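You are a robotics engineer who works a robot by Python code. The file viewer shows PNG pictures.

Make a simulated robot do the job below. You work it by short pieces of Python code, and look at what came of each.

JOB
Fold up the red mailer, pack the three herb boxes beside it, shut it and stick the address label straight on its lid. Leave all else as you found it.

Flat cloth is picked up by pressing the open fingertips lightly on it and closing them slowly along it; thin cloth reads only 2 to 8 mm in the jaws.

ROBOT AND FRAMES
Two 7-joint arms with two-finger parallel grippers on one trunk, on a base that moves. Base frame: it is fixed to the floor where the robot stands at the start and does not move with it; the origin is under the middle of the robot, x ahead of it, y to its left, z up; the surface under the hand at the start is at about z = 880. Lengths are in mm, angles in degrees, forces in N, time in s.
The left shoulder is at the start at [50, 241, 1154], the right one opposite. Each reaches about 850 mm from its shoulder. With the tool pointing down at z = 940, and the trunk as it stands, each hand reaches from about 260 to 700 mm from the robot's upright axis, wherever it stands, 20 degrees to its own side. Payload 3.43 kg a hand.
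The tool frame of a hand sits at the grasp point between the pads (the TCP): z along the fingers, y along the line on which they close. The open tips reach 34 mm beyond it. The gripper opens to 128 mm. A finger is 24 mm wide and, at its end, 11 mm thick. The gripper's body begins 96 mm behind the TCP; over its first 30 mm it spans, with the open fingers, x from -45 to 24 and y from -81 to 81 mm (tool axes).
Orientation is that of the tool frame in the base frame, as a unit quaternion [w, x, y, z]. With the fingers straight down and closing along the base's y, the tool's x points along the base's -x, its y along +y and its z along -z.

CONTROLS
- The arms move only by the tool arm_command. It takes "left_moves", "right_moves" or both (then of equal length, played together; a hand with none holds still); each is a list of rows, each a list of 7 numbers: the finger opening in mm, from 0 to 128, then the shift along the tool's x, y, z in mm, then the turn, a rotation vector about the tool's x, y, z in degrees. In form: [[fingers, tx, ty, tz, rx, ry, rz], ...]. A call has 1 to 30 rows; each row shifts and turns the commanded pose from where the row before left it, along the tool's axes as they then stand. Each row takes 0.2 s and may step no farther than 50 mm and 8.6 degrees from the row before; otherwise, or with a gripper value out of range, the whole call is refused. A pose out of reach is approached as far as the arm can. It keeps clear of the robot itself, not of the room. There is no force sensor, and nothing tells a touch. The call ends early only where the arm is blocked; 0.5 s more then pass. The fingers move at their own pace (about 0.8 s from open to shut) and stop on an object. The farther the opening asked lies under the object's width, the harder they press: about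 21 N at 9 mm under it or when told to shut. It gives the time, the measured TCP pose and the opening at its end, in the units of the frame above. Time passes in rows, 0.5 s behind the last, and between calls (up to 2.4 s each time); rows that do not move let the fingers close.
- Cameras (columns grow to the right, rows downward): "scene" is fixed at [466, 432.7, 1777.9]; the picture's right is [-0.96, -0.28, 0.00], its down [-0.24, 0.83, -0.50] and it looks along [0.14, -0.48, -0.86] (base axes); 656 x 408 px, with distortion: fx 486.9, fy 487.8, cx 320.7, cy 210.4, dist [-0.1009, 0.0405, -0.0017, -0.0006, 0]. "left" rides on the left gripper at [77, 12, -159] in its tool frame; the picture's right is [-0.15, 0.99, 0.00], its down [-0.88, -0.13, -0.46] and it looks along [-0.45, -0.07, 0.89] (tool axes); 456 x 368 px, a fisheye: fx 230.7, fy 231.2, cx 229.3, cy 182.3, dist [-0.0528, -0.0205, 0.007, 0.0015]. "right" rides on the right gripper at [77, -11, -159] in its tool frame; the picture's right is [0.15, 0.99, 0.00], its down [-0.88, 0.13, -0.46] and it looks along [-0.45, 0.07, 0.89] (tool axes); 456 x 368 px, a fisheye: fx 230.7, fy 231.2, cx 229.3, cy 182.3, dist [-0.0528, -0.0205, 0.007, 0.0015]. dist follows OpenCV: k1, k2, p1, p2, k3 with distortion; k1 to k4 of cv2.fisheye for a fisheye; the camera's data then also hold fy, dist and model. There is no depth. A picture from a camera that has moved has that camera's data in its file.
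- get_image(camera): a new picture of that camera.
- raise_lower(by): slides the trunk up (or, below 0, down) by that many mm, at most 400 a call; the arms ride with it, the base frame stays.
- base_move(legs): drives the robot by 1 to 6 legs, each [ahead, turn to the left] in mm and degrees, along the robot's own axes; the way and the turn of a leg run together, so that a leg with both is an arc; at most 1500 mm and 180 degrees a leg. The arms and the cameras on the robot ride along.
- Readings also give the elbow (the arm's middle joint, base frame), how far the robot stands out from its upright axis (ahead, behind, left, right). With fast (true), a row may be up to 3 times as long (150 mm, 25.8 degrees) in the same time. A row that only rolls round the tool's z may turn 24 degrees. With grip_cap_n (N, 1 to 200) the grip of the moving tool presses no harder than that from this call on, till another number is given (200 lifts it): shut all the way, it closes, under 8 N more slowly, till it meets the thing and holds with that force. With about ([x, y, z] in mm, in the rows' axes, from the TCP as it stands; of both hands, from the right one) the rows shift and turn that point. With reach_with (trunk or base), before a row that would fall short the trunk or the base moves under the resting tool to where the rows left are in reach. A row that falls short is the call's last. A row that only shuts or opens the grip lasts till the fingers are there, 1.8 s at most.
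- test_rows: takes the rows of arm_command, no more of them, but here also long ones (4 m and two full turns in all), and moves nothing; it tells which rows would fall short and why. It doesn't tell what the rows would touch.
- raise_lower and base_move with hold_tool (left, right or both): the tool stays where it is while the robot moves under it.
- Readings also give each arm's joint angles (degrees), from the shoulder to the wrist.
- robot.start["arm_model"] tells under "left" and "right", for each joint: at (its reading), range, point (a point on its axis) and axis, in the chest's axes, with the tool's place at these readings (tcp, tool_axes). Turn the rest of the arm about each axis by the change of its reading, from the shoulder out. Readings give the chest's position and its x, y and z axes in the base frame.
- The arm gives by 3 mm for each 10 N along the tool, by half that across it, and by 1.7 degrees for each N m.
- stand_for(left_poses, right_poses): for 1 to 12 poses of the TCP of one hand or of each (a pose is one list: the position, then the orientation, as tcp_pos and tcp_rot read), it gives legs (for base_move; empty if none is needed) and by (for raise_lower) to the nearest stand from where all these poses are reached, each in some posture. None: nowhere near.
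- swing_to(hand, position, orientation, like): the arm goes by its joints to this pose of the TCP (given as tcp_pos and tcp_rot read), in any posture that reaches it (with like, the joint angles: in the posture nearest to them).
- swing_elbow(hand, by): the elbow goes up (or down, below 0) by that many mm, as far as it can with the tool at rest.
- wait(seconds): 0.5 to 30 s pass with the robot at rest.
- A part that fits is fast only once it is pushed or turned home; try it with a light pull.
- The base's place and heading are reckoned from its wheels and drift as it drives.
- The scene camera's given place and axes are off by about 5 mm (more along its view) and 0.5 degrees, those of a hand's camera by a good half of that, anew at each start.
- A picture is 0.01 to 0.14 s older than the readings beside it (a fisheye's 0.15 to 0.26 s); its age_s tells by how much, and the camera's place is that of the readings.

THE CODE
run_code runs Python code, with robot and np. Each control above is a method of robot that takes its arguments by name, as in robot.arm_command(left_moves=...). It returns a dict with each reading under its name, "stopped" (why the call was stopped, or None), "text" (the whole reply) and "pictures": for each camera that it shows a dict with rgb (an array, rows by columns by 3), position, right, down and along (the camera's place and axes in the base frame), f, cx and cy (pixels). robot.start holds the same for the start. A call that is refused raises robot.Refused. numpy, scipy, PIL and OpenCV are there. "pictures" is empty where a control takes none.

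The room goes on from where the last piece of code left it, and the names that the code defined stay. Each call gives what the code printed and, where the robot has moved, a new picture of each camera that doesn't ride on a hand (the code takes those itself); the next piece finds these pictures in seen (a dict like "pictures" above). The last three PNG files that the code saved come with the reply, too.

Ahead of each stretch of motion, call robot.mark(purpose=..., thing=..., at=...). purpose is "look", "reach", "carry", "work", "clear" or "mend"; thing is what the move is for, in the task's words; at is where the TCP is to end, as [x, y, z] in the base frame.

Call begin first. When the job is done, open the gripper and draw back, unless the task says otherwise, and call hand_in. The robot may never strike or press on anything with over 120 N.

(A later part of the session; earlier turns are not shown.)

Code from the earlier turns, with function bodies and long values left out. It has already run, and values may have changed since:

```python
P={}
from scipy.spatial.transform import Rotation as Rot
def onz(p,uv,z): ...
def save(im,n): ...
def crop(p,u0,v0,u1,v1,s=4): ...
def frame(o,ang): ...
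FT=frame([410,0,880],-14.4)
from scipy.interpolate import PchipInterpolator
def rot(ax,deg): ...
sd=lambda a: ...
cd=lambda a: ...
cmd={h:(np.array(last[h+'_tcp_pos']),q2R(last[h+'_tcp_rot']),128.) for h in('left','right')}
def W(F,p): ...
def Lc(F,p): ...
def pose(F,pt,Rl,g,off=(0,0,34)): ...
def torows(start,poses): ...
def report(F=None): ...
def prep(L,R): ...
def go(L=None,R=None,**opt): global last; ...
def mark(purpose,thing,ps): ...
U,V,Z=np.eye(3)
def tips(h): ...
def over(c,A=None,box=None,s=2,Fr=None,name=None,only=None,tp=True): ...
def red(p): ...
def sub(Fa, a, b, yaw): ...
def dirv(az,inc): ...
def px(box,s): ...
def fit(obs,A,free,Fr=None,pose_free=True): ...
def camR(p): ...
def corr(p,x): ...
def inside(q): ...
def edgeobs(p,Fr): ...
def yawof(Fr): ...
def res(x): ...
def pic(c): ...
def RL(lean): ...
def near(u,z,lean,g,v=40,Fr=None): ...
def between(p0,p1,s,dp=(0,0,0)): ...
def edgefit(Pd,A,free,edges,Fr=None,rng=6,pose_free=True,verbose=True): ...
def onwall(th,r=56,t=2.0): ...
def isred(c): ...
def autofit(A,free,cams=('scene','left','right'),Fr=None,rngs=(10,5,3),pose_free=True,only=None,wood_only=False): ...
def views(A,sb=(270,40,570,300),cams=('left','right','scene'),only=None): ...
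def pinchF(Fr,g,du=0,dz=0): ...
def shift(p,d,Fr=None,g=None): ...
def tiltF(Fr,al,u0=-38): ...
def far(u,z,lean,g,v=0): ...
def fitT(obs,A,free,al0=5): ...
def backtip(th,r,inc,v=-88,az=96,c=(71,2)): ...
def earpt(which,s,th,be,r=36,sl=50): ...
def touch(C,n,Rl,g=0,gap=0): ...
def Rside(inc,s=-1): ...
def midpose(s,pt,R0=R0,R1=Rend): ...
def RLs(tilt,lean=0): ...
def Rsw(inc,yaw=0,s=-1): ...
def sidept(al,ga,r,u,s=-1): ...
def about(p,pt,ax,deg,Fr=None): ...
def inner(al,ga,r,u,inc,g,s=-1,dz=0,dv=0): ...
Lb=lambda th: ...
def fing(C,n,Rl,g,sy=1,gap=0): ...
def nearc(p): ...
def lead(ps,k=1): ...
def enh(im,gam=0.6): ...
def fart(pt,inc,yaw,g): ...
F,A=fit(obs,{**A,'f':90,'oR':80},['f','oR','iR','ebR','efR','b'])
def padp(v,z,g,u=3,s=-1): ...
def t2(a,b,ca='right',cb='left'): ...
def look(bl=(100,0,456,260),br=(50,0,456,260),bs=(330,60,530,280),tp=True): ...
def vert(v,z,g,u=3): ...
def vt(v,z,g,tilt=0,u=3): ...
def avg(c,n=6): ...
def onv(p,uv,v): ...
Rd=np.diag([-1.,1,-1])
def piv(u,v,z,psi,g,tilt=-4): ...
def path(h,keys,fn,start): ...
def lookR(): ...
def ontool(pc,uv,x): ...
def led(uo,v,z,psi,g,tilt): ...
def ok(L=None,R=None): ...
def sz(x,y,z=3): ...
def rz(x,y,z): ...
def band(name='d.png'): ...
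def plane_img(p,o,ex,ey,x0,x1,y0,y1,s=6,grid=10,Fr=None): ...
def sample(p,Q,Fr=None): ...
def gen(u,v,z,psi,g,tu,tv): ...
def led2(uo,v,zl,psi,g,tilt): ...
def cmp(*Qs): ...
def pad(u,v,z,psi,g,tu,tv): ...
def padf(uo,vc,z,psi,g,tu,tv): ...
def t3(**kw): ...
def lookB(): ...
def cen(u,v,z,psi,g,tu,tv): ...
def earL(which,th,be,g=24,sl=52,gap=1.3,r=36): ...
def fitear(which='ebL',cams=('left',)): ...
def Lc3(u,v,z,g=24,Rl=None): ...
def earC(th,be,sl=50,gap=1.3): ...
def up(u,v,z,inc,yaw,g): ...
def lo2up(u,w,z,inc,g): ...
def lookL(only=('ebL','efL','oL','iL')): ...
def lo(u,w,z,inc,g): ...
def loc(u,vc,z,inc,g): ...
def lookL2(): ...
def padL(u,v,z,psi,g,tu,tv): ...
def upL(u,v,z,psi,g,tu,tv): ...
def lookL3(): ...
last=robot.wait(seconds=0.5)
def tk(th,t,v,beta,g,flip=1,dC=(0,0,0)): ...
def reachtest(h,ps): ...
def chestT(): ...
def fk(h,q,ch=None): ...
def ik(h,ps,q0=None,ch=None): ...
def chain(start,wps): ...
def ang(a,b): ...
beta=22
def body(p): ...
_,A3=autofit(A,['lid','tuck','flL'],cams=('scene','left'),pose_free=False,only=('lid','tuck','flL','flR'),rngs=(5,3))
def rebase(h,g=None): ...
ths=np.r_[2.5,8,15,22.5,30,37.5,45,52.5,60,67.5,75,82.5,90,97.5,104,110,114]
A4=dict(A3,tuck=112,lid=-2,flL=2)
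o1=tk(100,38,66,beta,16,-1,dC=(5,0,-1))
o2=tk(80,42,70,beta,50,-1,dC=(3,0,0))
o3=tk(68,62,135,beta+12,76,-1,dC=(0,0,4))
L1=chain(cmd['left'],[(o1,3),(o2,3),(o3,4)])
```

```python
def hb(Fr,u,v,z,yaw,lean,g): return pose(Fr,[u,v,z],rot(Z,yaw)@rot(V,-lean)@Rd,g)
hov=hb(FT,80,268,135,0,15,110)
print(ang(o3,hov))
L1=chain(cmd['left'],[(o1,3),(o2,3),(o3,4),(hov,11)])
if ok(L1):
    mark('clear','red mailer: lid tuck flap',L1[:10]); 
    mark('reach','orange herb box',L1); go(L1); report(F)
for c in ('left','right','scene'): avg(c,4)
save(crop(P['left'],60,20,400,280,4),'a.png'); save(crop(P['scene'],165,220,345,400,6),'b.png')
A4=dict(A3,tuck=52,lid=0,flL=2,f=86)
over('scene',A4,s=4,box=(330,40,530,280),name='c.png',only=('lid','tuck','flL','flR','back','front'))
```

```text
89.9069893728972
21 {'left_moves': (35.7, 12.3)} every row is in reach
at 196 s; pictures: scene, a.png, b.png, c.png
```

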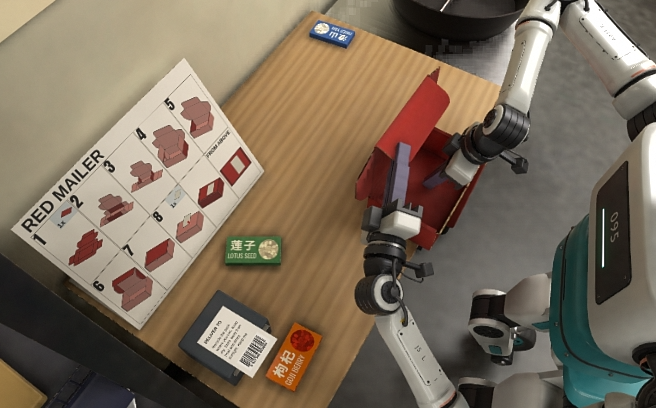

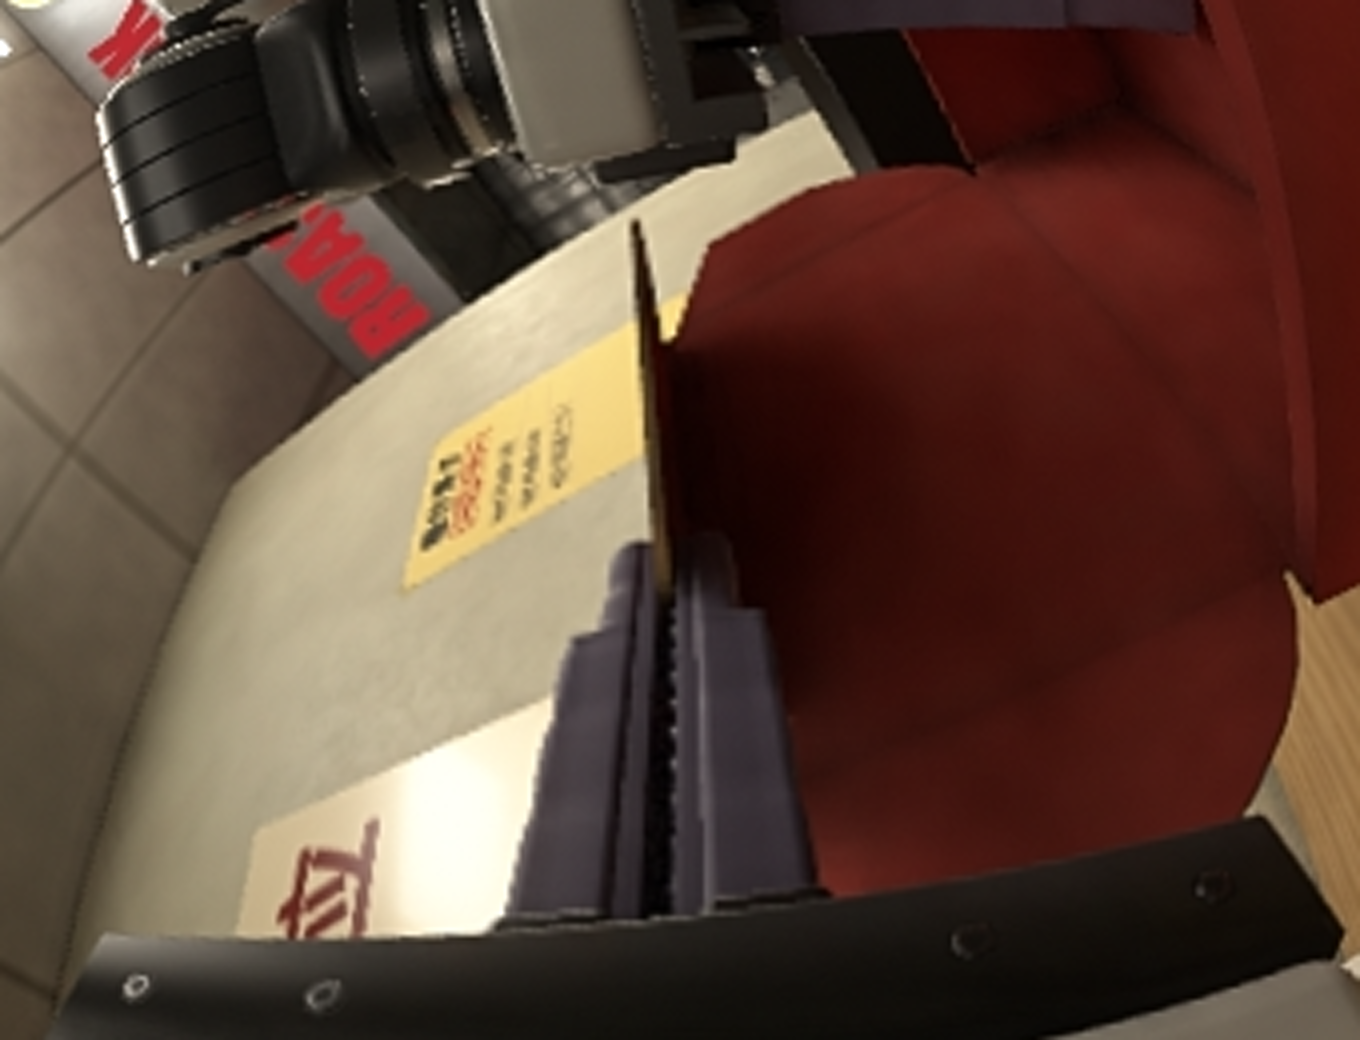

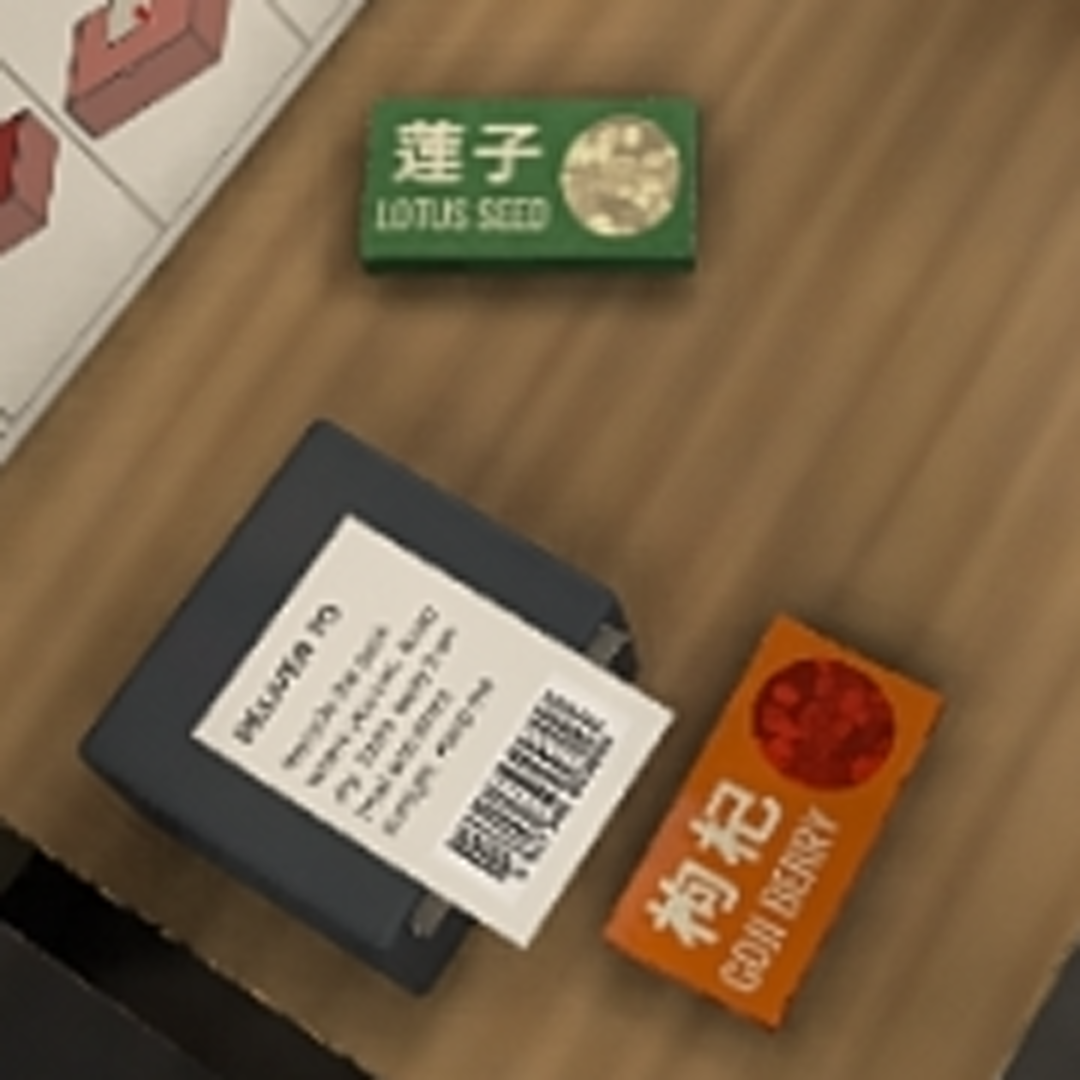

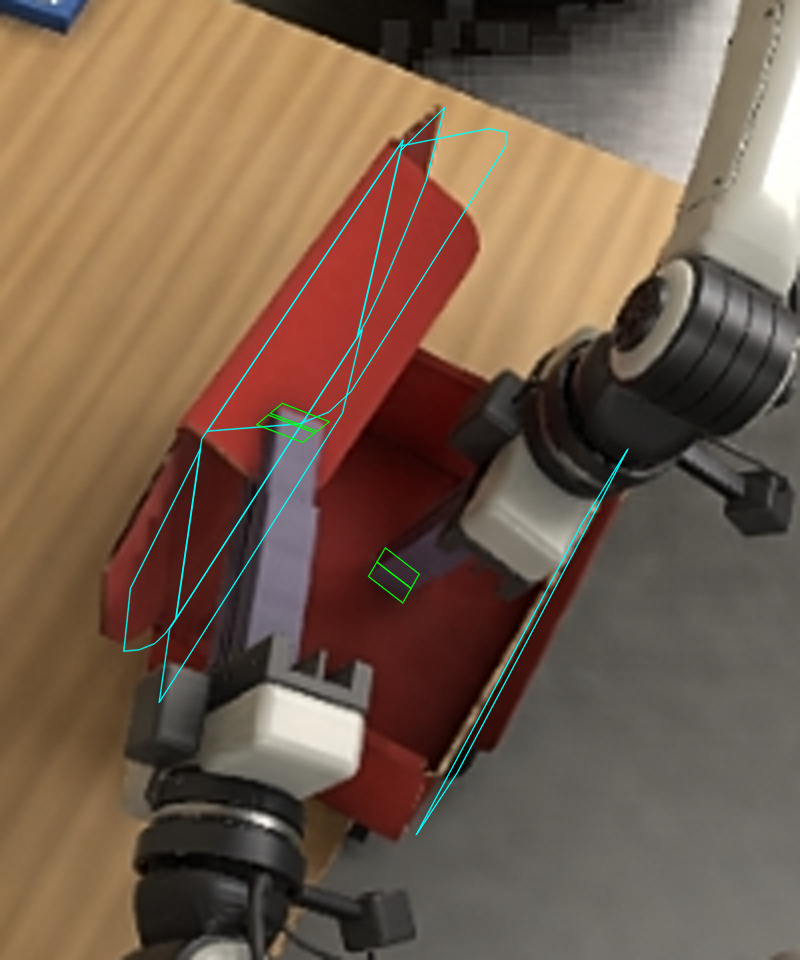

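```python
def dense(start,wps,vmax,wmax,N=600):
    Ps=[start]+list(wps); d=[max(np.linalg.norm(b[0]-a[0])/vmax,ang(a,b)/wmax,abs(b[2]-a[2])/25,0.3) for a,b in zip(Ps,Ps[1:])]
    t=np.r_[0,np.cumsum(d)]; Q=[]
    for p in Ps:
        q=Rot.from_matrix(p[1]).as_quat()
        if Q and q@Q[-1]<0: q=-q
        Q.append(q)
    Y=PchipInterpolator(t,np.array([np.r_[p[0],q,p[2]] for p,q in zip(Ps,Q)]))(np.linspace(0,t[-1],N)); Y[:,3:7]/=np.linalg.norm(Y[:,3:7],axis=1)[:,None]
    ds=np.maximum.reduce([np.linalg.norm(np.diff(Y[:,:3],axis=0),axis=1)/vmax,np.degrees(2*np.linalg.norm(np.diff(Y[:,3:7],axis=0),axis=1))/wmax,np.abs(np.diff(Y[:,7]))/25])+1e-6
    return Y,np.r_[0,np.cumsum(ds)]
def flow(start,wps,vmax=36,wmax=8.0,r0=2.5,r1=3.5,n=None):
    "smooth path through poses, evenly timed with ramps"
    Y,s=dense(start,wps,vmax,wmax); n=n or int(np.ceil(s[-1]+(r0+r1)/2))
    tt=np.linspace(0,n,n*20+1); sp=np.minimum.reduce([np.ones_like(tt),(tt+.15)/r0,(n-tt+.15)/r1]); S=np.r_[0,np.cumsum((sp[1:]+sp[:-1])/2)]; S*=s[-1]/S[-1]
    out=[]
    for x in S[20::20]:
        y=np.array([np.interp(x,s,Y[:,k]) for k in range(8)]); out.append((y[:3],Rot.from_quat(y[3:7]/np.linalg.norm(y[3:7])).as_matrix(),float(np.clip(y[7],0,128))))
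    return out
hov=hb(FT,70,268,140,0,15,110)
L1=flow(cmd['left'],[o1,o2,o3,hov],vmax=32)
print([tuple(np.round(Lc(F,p[0]+34*p[1][:,2]))) for p in L1][:12])
if ok(L1):
    mark('reach','orange herb box',L1); go(L1); report(F)
for c in ('left','right','scene'): avg(c,4)
save(crop(P['left'],60,20,400,280,4),'a.png')
A4=dict(A3,tuck=52,lid=0,flL=2,f=86)
over('scene',A4,s=4,box=(330,40,530,280),name='c.png',only=('lid','tuck','flL','flR','back','front'))
```

```text
[(np.float64(51.0), np.float64(66.0), np.float64(205.0)), (np.float64(49.0), np.float64(66.0), np.float64(208.0)), (np.float64(47.0), np.float64(66.0), np.float64(213.0)), (np.float64(45.0), np.float64(66.0), np.float64(217.0)), (np.float64(43.0), np.float64(68.0), np.float64(223.0)), (np.float64(40.0), np.float64(74.0), np.float64(231.0)), (np.float64(33.0), np.float64(98.0), np.float64(241.0)), (np.float64(25.0), np.float64(127.0), np.float64(247.0)), (np.float64(17.0), np.float64(157.0), np.float64(245.0)), (np.float64(11.0), np.float64(188.0), np.float64(242.0)), (np.float64(5.0), np.float64(219.0), np.float64(238.0)), (np.float64(2.0), np.float64(251.0), np.float64(231.0))]
23 {'left_moves': (30.5, 7.6)} every row is in reach
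left tip [ 28.2 437.  140. ] err [ 2.4 -0.9  0.1] rot err [0.  0.1 0.2] g 110.0 q [86.2, 44.8, -62.5, 93.6, -99.6, 102.2, -149.2] elb [281.5, 445.9, 1153.0]
right tip [  1.3 -21.3   6.9] err [-1.1  0.6 10.3] rot err [ 0.1 -0.8  0.2] g 0.0 q [106.6, 47.9, -112.6, 134.5, -109.9, 79.0, -76.5] elb [266.4, -457.9, 1216.0]
t 201.9 stopped None chest [-1.0, 1.0, 1159.3]
at 202 s; pictures: scene, a.png, c.png
```

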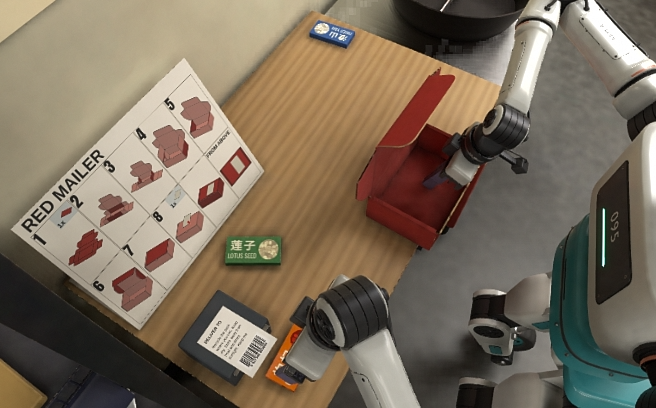

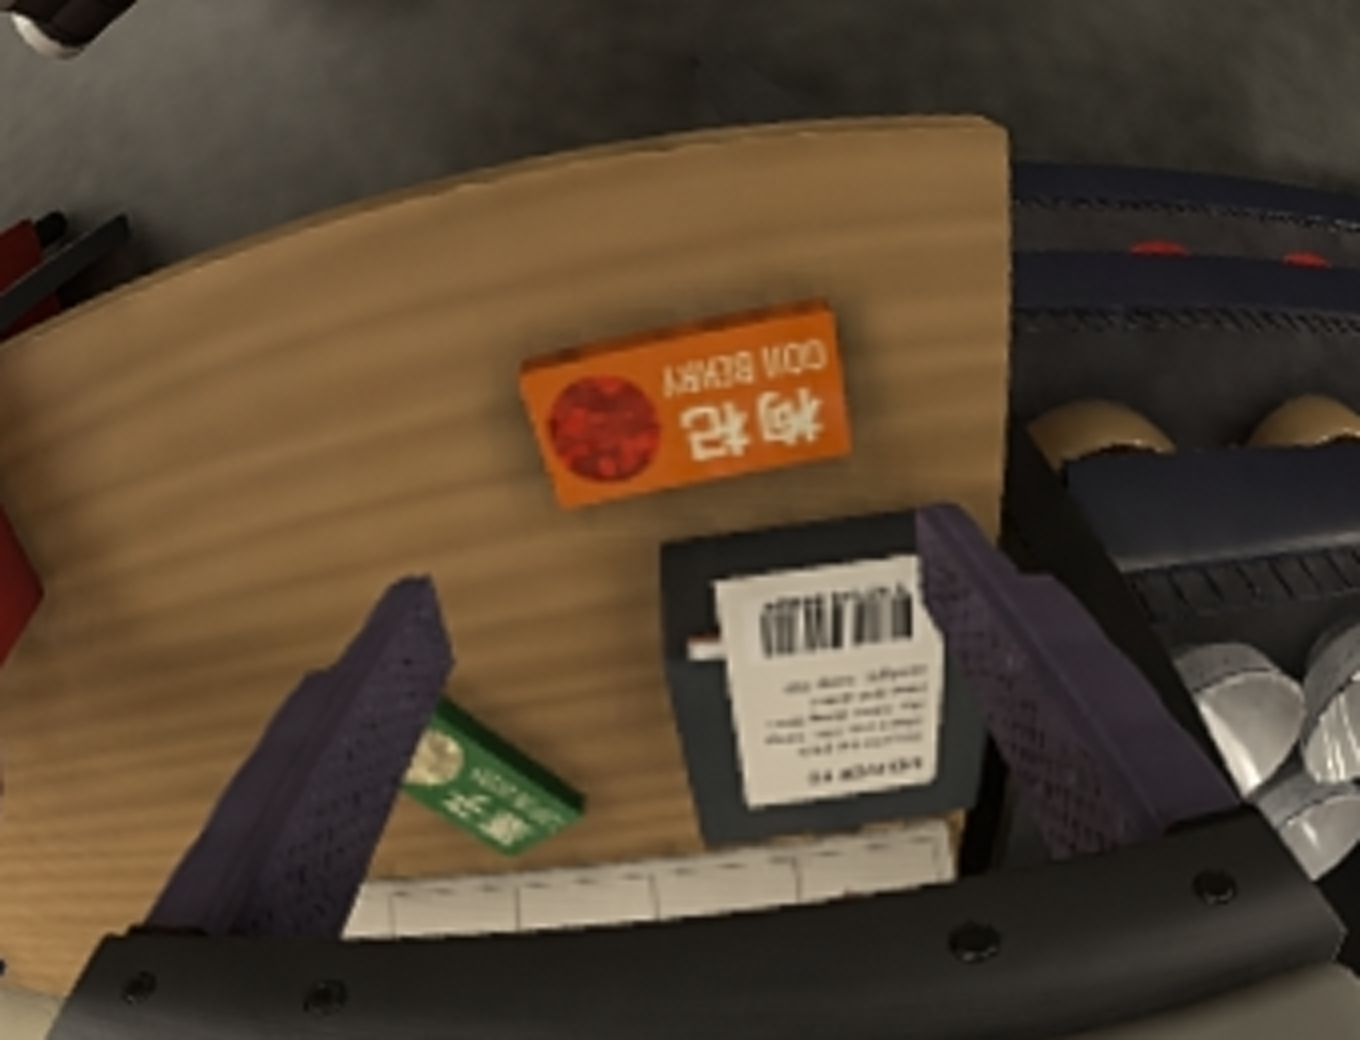

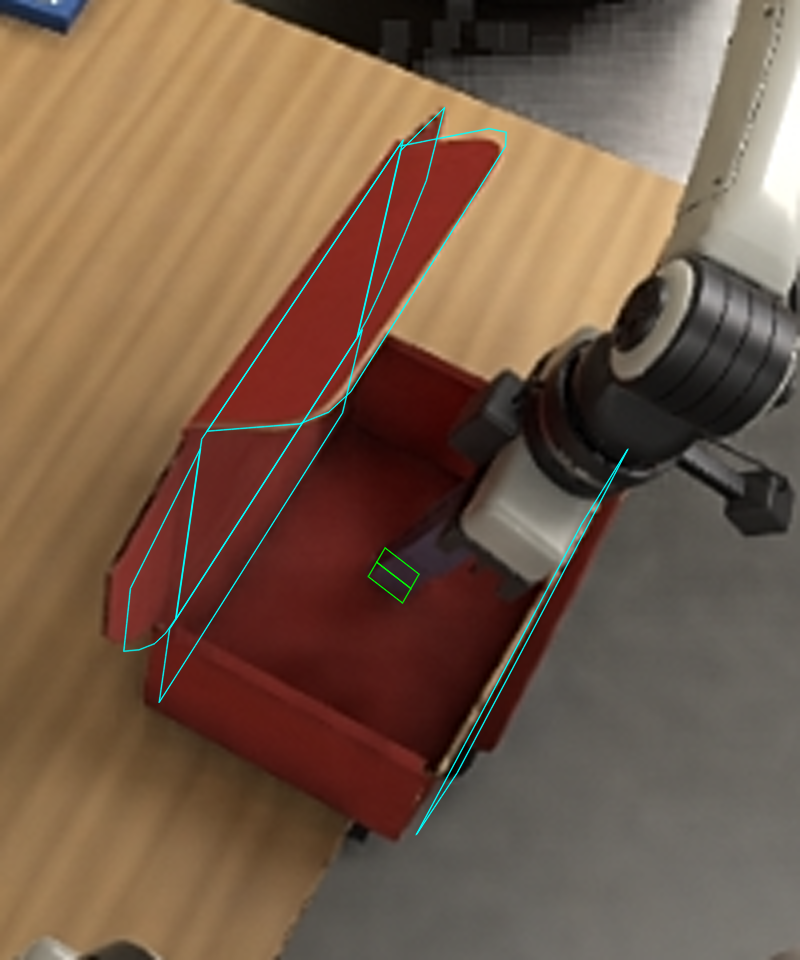

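```python
S=lambda x,y:(165+x/6,220+y/6); Lp=lambda x,y:(60+x/4,20+y/4)
def tT(**k):
    X,e=t3(**k); return Lc(FT,W(F,X)),e
print('orange')
OR=[]
for s_,l_ in (((780,615),(563,508)),((945,697),(520,372)),((775,1027),(833,310)),((607,937),(850,453))):
    X,e=tT(left=Lp(*l_),scene=S(*s_)); OR.append(X); print(X,e)
print('label'); LB=[]
for s_,l_ in (((349,514),(748,808)),((678,714),(714,581)),((190,735),(935,778))):
    X,e=tT(left=Lp(*l_),scene=S(*s_)); LB.append(X); print(X,e)
print('green')
for s_,l_ in (((372,100),(513,856)),((362,257),(583,813)),((366,274),(585,797))):
    print(tT(left=Lp(*l_),scene=S(*s_)))
print('disp')
for s_,l_ in (((318,420),(705,848)),((612,590),(665,672)),((638,678),(660,545))):
    print(tT(left=Lp(*l_),scene=S(*s_)))
PL_hov=dict(P['left'])
F2,A5=autofit(dict(A4,tuck=60),['lid','tuck','flL','f'],cams=('scene','right'),only=('lid','tuck','flL','flR','front','oL','oR'))
over('scene',A5,s=4,box=(330,40,530,280),name='c.png',Fr=F2); over('right',A5,s=2.5,name='b.png',Fr=F2)
```

```text
orange
[125.8 222.5  17.4] [0.3 0.3]
[ 69.  218.9  16.5] [0.2 0.2]
[ 62.  327.4  16.2] [0.9 0.9]
[118.3 330.6  17.2] [1.6 1.6]
label
[238.8 275.7  76.4] [0.8 0.8]
[123.3 275.5  76.7] [0.7 0.7]
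[239.7 352.8  73.9] [0.5 0.5]
green
(array([342.5, 141.9,  11.4]), array([0.6, 0.6]))
(array([310.9, 189.8,  11.3]), array([0.5, 0.5]))
(array([310.2, 191. ,   1.2]), array([0.8, 0.8]))
disp
(array([264.9, 255.9,  74.6]), array([1.3, 1.3]))
(array([159.7, 254.5,  75.9]), array([0.8, 0.8]))
(array([156. , 256.9,   5.8]), array([3., 3.]))
T [  43.4 -166.7    0. ] yaw -2.4 {'lid': -1.4, 'tuck': 58.1, 'flL': -0.1, 'f': 84.6} n 120 med 0.49
at 202 s; pictures: c.png, b.png
```

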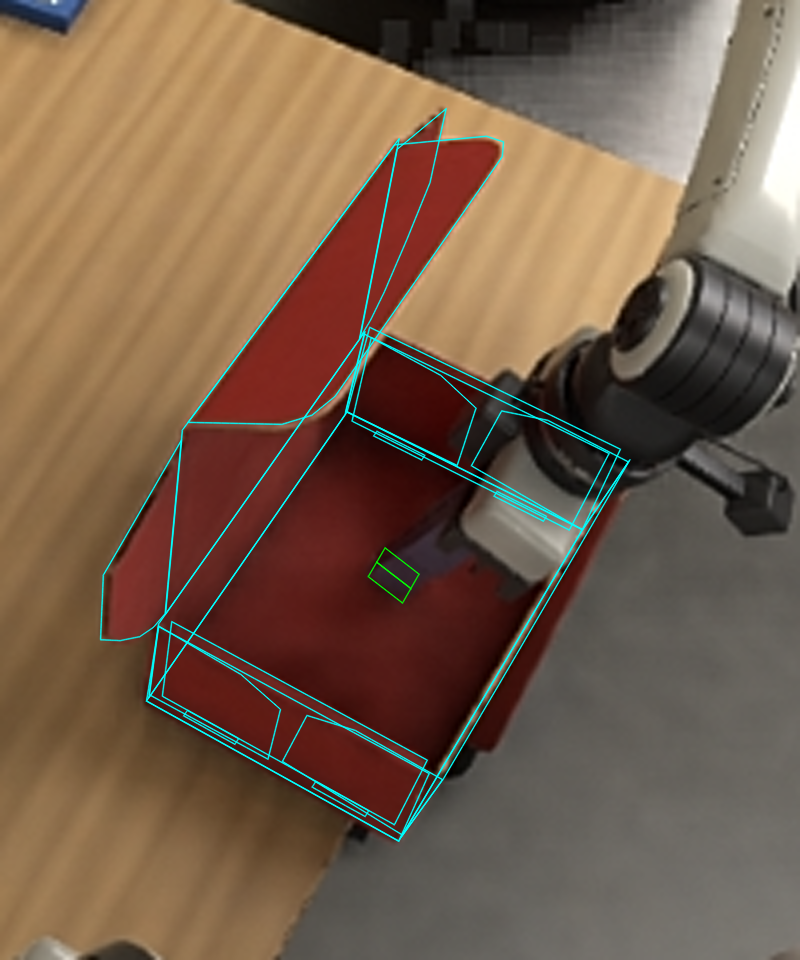

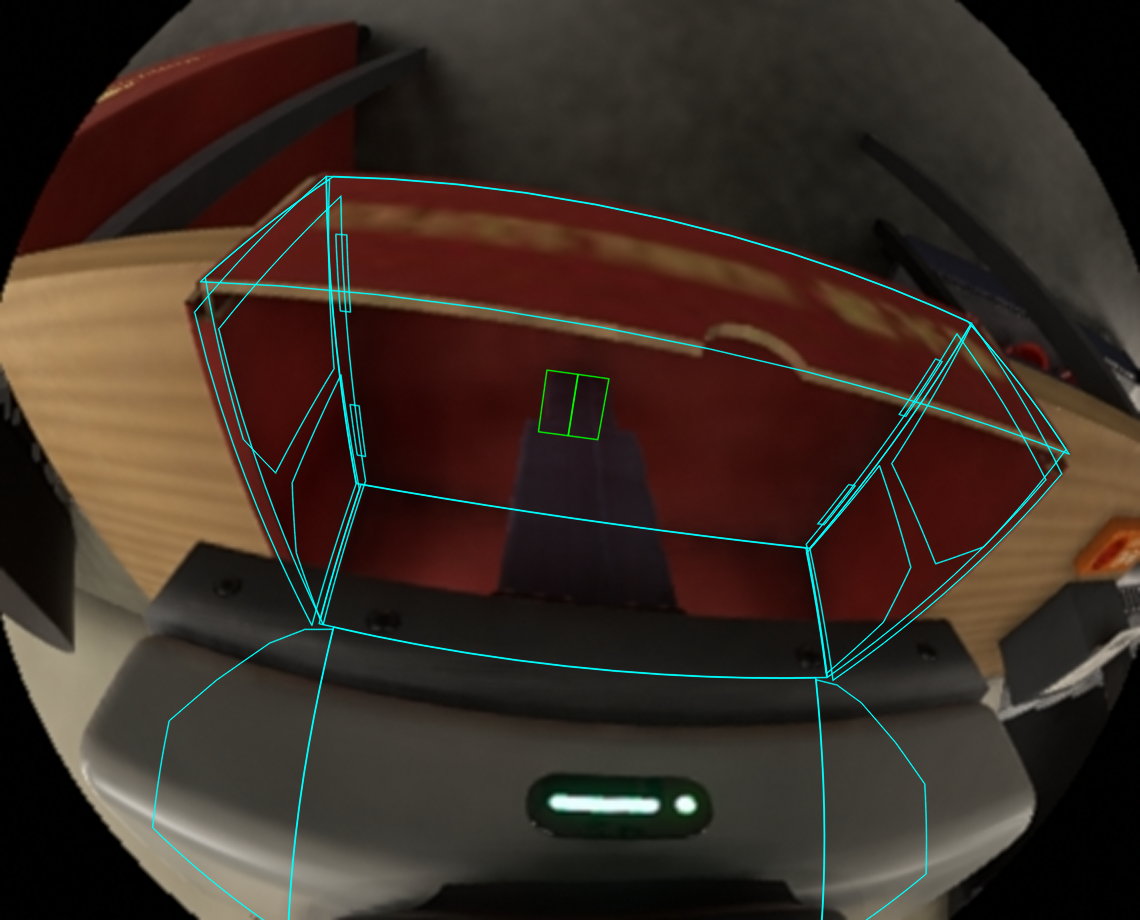

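```python
F=F2; A=A5
def fp(Fr,side,phi,al,g,s0=85,w0=32,gam=28,H=(76.3,0,74),vh=104,back=0):
    es=np.array([-sd(phi),0,cd(phi)]); ni=np.array([-cd(phi),0,-sd(phi)]); ew=side*V*cd(al)+ni*sd(al)
    z=-(es*cd(gam)+ew*sd(gam)); x=es*sd(gam)-ew*cd(gam)
    return pose(Fr,np.array(H)+side*vh*V+s0*es+w0*ew-back*z,np.c_[x,np.cross(z,x),z],g)
def tostand(p,S):
    "pose as it would be seen from the present stand, were the robot at table-frame S=(a,b,heading)"
    Fs=sub(FT,*S); Fs=(np.r_[Fs[0][:2],0],Fs[1]); x,y,h=last['robot x, y, heading']; Rn=rot(Z,h)
    return (Rn@Lc(Fs,p[0])+[x,y,0],Rn@Fs[1].T@p[1],p[2])
def test2(L=None,R=None,S=None):
    kw={}
    for h,ps in(('left',L),('right',R)):
        if ps: kw[h+'_moves']=torows(cmd[h],[tostand(p,S) if S else p for p in ps])
    return robot.test_rows(**kw)['text']
S1=(-233,-81,0)
for aB in (250,280):
    FB=sub(FT,aB,-170,0)
    seqs={}
    for h,sd_ in(('left',1),('right',-1)):
        seqs[h]=[hb(FB,-60,sd_*220,200,0,20,40),hb(FB,0,sd_*220,230,sd_*50,15,40),fp(FB,sd_,-2,0,40,back=60)]+[fp(FB,sd_,ph,al,0) for ph,al in((-2,0),(-2,30),(0,60),(5,90),(15,97),(30,97),(42,97),(52,97))]+[fp(FB,sd_,52,92,20,back=60)]
    print(aB,test2(seqs['left'],seqs['right'],S1))
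    for h in seqs:
        for q,e in ik(h,[tostand(p,S1) for p in seqs[h]])[2::2]: print('   ',h,np.round(q),round(e,1))
print(test2(R=[hb(FT,300,-450,150,0,25,80),hb(FT,458,-510,8,0,25,80)],S=S1))
print(test2(L=[hb(sub(FT,265,-170,0),-20,0,120,0,20,80),hb(sub(FT,265,-170,0),40,0,8,0,20,80)],S=S1))
G=[Lc(FT,onz(P['scene'],np.array(S(*k))-.5,895).ravel()) for k in ((372,100),(697,97),(695,257),(362,257))]; print(G)
save(crop(P['scene'],295,5,370,60,12),'a.png')
```

```text
250 left hand would fall short: row 12 (row 12: the arm would meet the robot's body; short by 20.0 mm and 2.0 degrees; no clear posture reaches the last pose from here; it does with the base -100.0 mm ahead and 0.0 to the left; it does with the tool turned by [-1.0, 30.0, -1.0] degrees about the base axes; with reach_with the robot looks for a place from which the rows are in reach)
right hand would fall short: row 10, 11, 12 (row 10: joint 4 at its end (1 is at the shoulder); short by 27.0 mm and 12.0 degrees; no clear posture reaches the last pose from here; it does with the base -100.0 mm ahead and 0.0 to the left; it does with the tool turned by [3.0, -22.0, 20.0] degrees about the base axes; with reach_with the robot looks for a place from which the rows are in reach)
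    left [111.  24. -97.  57. -51.  87. -54.] 0.0
    left [ 113.   31. -102.   87.  -66.   65.   -6.] 0.0
    left [ 122.   15. -105.  103.  -95.   75.   89.] 0.0
    left [ 120.    5. -113.  123. -125.   89.  132.] 0.0
    left [ 110.  -13. -130.  124. -144.  111.  156.] 0.1
    right [ 114.   37. -105.   49.  -47.   98.  -74.] 0.0
    right [ 115.   53. -105.   87.  -61.   73.  -28.] 0.0
    right [ 118.   49. -103.  118. -101.   77.   71.] 0.0
    right [ 109.   50. -110.  144. -145.   88.  108.] 0.4
    right [ 113.   14. -147.  144. -164.  111.  157.] 16.3
280 right hand would fall short: row 11, 12 (row 11: joint 3, 4, 5 at its end (1 is at the shoulder); short by 19.0 mm and 9.0 degrees; the last pose is in reach with the trunk moved by -300.0 mm; with reach_with the robot looks for a place from which the rows are in reach)
    left [109.  17. -95.  42. -52.  92. -60.] 0.0
    left [ 111.   28. -101.   78.  -65.   67.  -11.] 0.0
    left [ 119.   14. -106.   97.  -95.   74.   84.] 0.0
    left [ 117.    7. -113.  118. -128.   86.  126.] 0.0
    left [ 109.   -9. -130.  120. -148.  107.  151.] 0.0
    right [ 110.   28. -103.   31.  -49.  103.  -81.] 0.1
    right [ 113.   48. -104.   78.  -60.   74.  -32.] 0.0
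    right [ 117.   46. -103.  112. -101.   75.   67.] 0.0
    right [ 107.   50. -109.  138. -145.   84.  104.] 0.0
    right [ 116.   16. -147.  140. -164.  104.  154.] 17.6
every row is in reach
every row is in reach
[array([340.9, 142.5,  15. ]), array([246.6,  84.7,  15. ]), array([214.9, 134.5,  15. ]), array([309.3, 191.2,  15. ])]
at 202 s; pictures: scene, a.png
```

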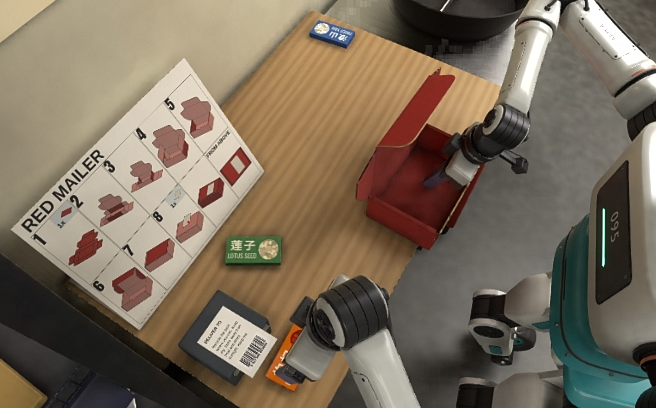

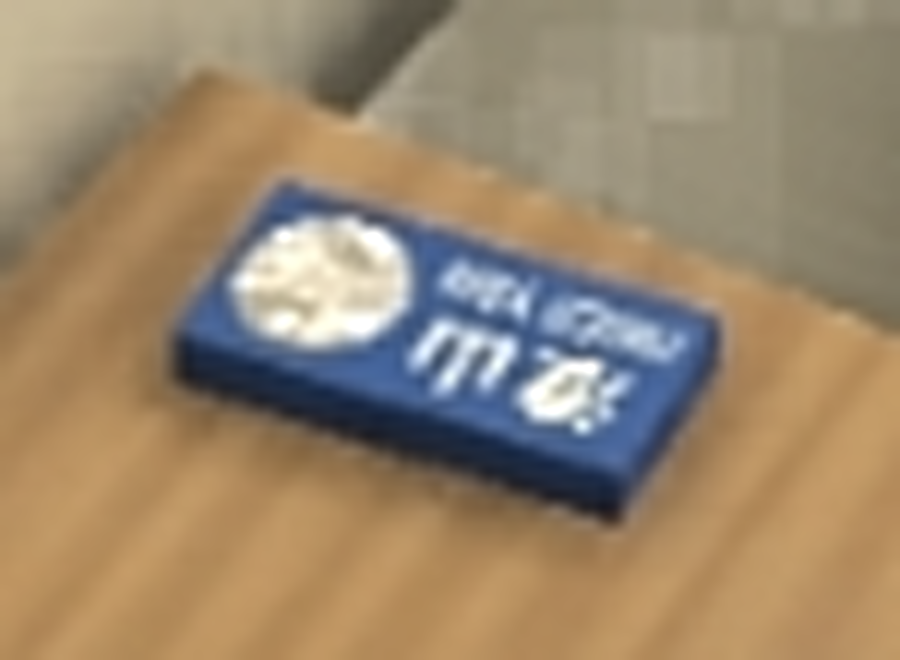

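```python
def seq(FB,sd_,gam=28):
    return [hb(FB,-60,sd_*220,200,0,20,40),hb(FB,0,sd_*220,230,sd_*50,15,40),fp(FB,sd_,-2,0,40,back=60,gam=gam)]+[fp(FB,sd_,ph,al,0,gam=gam) for ph,al in((-2,0),(-2,30),(0,60),(5,90),(15,97),(30,97),(42,97),(52,97))]+[fp(FB,sd_,52,92,20,back=70,gam=gam)]
import re
for D,lat,yw in ((510,-89,0),(540,-89,0),(540,-89,-10),(520,0,0),(550,0,0),(580,0,0)):
  for dz in (0,-80,-160):
    FB=frame([D,lat,880-dz],yw)
    t=test2(seq(FB,1),seq(FB,-1))
    print(D,lat,yw,dz,[re.sub(r'\(1 is at the shoulder\)|would fall short','',l)[:110] for l in t.split('\n')])
```

```text
510 -89 0 0 ["left hand : row 12 (row 12: the arm would meet the robot's body; short by 10.0 mm and 1.0 degrees; no clear po", 'right hand : row 10, 11, 12 (row 10: joint 4, 5 at its end ; short by 6.0 mm and 3.0 degrees; no clear posture']
510 -89 0 -80 ["left hand : row 12 (row 12: the arm would meet the robot's body; short by 15.0 mm and 1.0 degrees; no clear po", 'right hand : row 3, 10, 11, 12 (row 3: joint 6 at its end ; short by 14.0 mm and 8.0 degrees; the last pose is']
510 -89 0 -160 ['left hand : row 3, 4, 12 (row 3: joint 3, 6 at its end ; short by 72.0 mm and 44.0 degrees; no clear posture r', 'right hand : row 3, 4, 11, 12 (row 3: joint 3, 6 at its end ; short by 62.0 mm and 37.0 degrees; the last pose']
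540 -89 0 0 ['right hand : row 3, 11, 12 (row 3: the arm is stretched; short by 10.0 mm and 5.0 degrees; the last pose is in']
540 -89 0 -80 ['left hand : row 3, 4 (row 3: joint 4, 6 at its end ; short by 47.0 mm and 28.0 degrees; another posture of the', 'right hand : row 3, 4, 12 (row 3: joint 6 at its end ; short by 42.0 mm and 25.0 degrees; the last pose is in ']
540 -89 0 -160 ['left hand : row 3, 4, 5 (row 3: joint 3, 6 at its end ; short by 91.0 mm and 55.0 degrees; another posture of ', 'right hand : row 3, 4, 5, 12 (row 3: joint 3, 6 at its end ; short by 77.0 mm and 47.0 degrees; the last pose ']
540 -89 -10 0 ['left hand : row 3, 4, 5 (row 3: the arm is stretched; short by 51.0 mm and 31.0 degrees; another posture of th', 'right hand : row 12 (row 12: joint 3, 4, 6 at its end ; short by 20.0 mm and 1.0 degrees; the last pose is in ']
540 -89 -10 -80 ['left hand : row 3, 4, 5 (row 3: joint 6 at its end ; short by 77.0 mm and 47.0 degrees; another posture of the', 'right hand : row 12 (row 12: joint 4 at its end ; short by 56.0 mm and 3.0 degrees; the last pose is in reach ']
540 -89 -10 -160 ['left hand : row 2, 3, 4, 5, 6 (row 2: joint 6 at its end ; short by 8.0 mm and 6.0 degrees; another posture of', 'right hand : row 3, 4, 12 (row 3: joint 3, 6 at its end ; short by 56.0 mm and 33.0 degrees; the last pose is ']
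520 0 0 0 ['right hand : row 12 (row 12: joint 4, 6 at its end ; short by 4.0 mm and 0.0 degrees; the last pose is in reac']
520 0 0 -80 ['left hand : row 3, 12 (row 3: joint 6 at its end ; short by 13.0 mm and 7.0 degrees; the last pose is in reach', 'right hand : row 3, 12 (row 3: the arm is stretched; short by 6.0 mm and 3.0 degrees; the last pose is in reac']
520 0 0 -160 ['left hand : row 3, 4, 5, 12 (row 3: joint 3, 6 at its end ; short by 68.0 mm and 41.0 degrees; the last pose i', 'right hand : row 3, 4, 12 (row 3: joint 3, 6 at its end ; short by 65.0 mm and 39.0 degrees; the last pose is ']
550 0 0 0 ['left hand : row 3 (row 3: joint 4 at its end ; short by 11.0 mm and 6.0 degrees; another posture of the arm re', 'right hand : row 3 (row 3: joint 4 at its end ; short by 6.0 mm and 3.0 degrees; another posture of the arm re']
550 0 0 -80 ['left hand : row 3, 4, 12 (row 3: joint 6 at its end ; short by 48.0 mm and 29.0 degrees; the last pose is in r', 'right hand : row 3, 4, 12 (row 3: joint 6 at its end ; short by 45.0 mm and 27.0 degrees; the last pose is in ']
550 0 0 -160 ['left hand : row 3, 4, 5, 12 (row 3: joint 3, 6 at its end ; short by 84.0 mm and 51.0 degrees; the last pose i', 'right hand : row 3, 4, 5, 12 (row 3: joint 3, 6 at its end ; short by 83.0 mm and 50.0 degrees; the last pose ']
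580 0 0 0 ['left hand : row 3, 4 (row 3: the arm is stretched; short by 43.0 mm and 25.0 degrees; another posture of the a', 'right hand : row 3, 4 (row 3: the arm is stretched; short by 40.0 mm and 24.0 degrees; another posture of the ']
580 0 0 -80 ['left hand : row 3, 4, 5 (row 3: joint 6 at its end ; short by 71.0 mm and 41.0 degrees; another posture of the', 'right hand : row 3, 4, 5 (row 3: joint 6 at its end ; short by 68.0 mm and 41.0 degrees; another posture of th']
580 0 0 -160 ['left hand : row 2, 3, 4, 5, 6 (row 2: joint 6 at its end ; short by 4.0 mm and 2.0 degrees; another posture of', 'right hand : row 3, 4, 5, 6 (row 3: joint 3, 6 at its end ; short by 98.0 mm and 59.0 degrees; another posture']
at 202 s; pictures: scene
```

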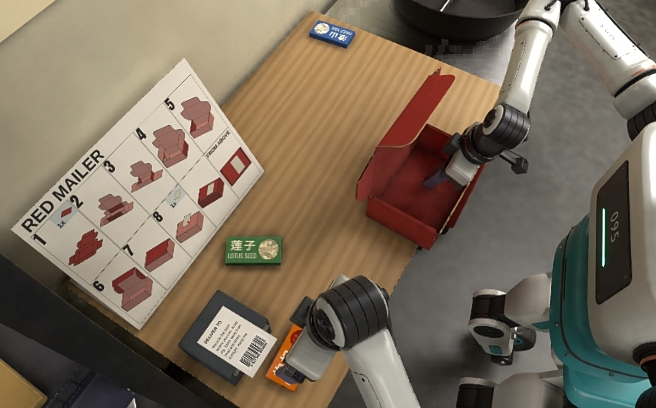

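```python
FB=sub(FT,140,-160,-8.5)
FO=sub(FT,93.8,274.9,93.8)   # u along the orange box, toward the left
ra=hb(F,8,-20,13,0,21,30); rb=hb(F,52,0,12,0,25,104); rc=hb(F,62.8,0,12,0,25,110); rd=hb(FB,62.8,0,12,0,25,110); re_=hb(FB,48,0,22,0,25,104)
R1=flow(cmd['right'],[hb(F,2,-23,9,0,20,0),ra,rb,rc,rd],vmax=14,r0=1.5,r1=3)+flow(rd,[re_],vmax=10,r0=1.5,r1=1.5)
la=hb(FO,-48,0,98,-22,20,80); lb=hb(FO,-34,0,45,0,20,74); lc=hb(FO,-25,0,7,0,20,72)
L1=flow(cmd['left'],[la,lb,lc],vmax=22,r1=4)
L1+=[shift(lc,(0,0,0),g=49)]*3
print(len(L1),len(R1))
for p in L1[::2]: print(np.round(body(p)[8:12]@F[1].T@FT[1]+Lc(FT,F[0])).tolist())
ok(L1,R1)
```

```text
21 20
[[85.0, 200.0, 143.0], [81.0, 331.0, 143.0], [62.0, 199.0, 137.0], [58.0, 330.0, 137.0]]
[[105.0, 192.0, 141.0], [75.0, 314.0, 142.0], [83.0, 187.0, 135.0], [52.0, 308.0, 136.0]]
[[124.0, 191.0, 136.0], [67.0, 295.0, 137.0], [104.0, 180.0, 129.0], [47.0, 284.0, 130.0]]
[[138.0, 197.0, 128.0], [61.0, 278.0, 129.0], [122.0, 181.0, 120.0], [44.0, 262.0, 121.0]]
[[146.0, 208.0, 116.0], [55.0, 264.0, 116.0], [134.0, 189.0, 108.0], [43.0, 245.0, 108.0]]
[[149.0, 223.0, 100.0], [52.0, 253.0, 100.0], [142.0, 202.0, 92.0], [45.0, 231.0, 92.0]]
[[146.0, 244.0, 73.0], [48.0, 248.0, 73.0], [145.0, 222.0, 65.0], [47.0, 225.0, 65.0]]
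[[143.0, 259.0, 36.0], [48.0, 252.0, 36.0], [144.0, 236.0, 27.0], [49.0, 230.0, 27.0]]
[[142.0, 264.0, 14.0], [48.0, 257.0, 14.0], [143.0, 241.0, 6.0], [49.0, 235.0, 6.0]]
[[130.0, 264.0, 11.0], [59.0, 259.0, 11.0], [132.0, 241.0, 3.0], [61.0, 236.0, 3.0]]
[[130.0, 264.0, 11.0], [59.0, 259.0, 11.0], [132.0, 241.0, 3.0], [61.0, 236.0, 3.0]]
21 {'left_moves': (20.3, 7.4), 'right_moves': (13.3, 1.4)} every row is in reach
at 202 s; pictures: scene
```

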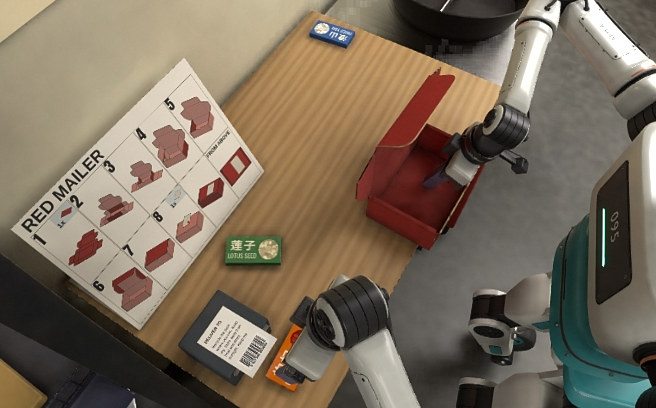

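```python
lc=hb(FO,-25,0,8,0,20,72)
L1=flow(cmd['left'],[la,lb,lc],vmax=22,r1=4)+[shift(lc,(0,0,0),g=49)]*3
mark('reach','orange herb box (the right hand pushes the red mailer back onto the table)',L1); go(L1,R1); report(FT)
for c in ('left','right','scene'): avg(c,4)
F3,A6=autofit(A,['lid','tuck','f'],cams=('scene','right'),Fr=FB,only=('lid','tuck','flL','flR','front','oL','oR'))
save(crop(P['left'],60,20,400,280,3),'a.png'); over('scene',A6,s=4,box=(290,20,530,280),name='c.png',Fr=F3); over('right',A6,s=2.5,name='b.png',Fr=F3)
```

```text
left tip [ 96.7 249.1   8.3] err [ 1.2 -0.6  0.4] rot err [-0.4 -0.   0.1] g 57.3 q [91.1, 23.4, -95.2, 73.8, -102.7, 98.3, -50.7] elb [340.8, 344.9, 1163.7]
right tip [ 184.8 -165.6   21.7] err [-2.7  1.2 -0.3] rot err [0.3 0.1 0.4] g 104.6 q [104.3, 38.3, -110.3, 105.6, -107.6, 76.0, -86.8] elb [299.2, -417.2, 1215.4]
t 207.4 stopped None chest [-0.3, -0.2, 1159.6]
T [ 138.6 -161.     0. ] yaw -8.1 {'lid': -2.1, 'tuck': 46.8, 'f': 88.2} n 121 med 0.27
at 207 s; pictures: scene, a.png, c.png, b.png
```

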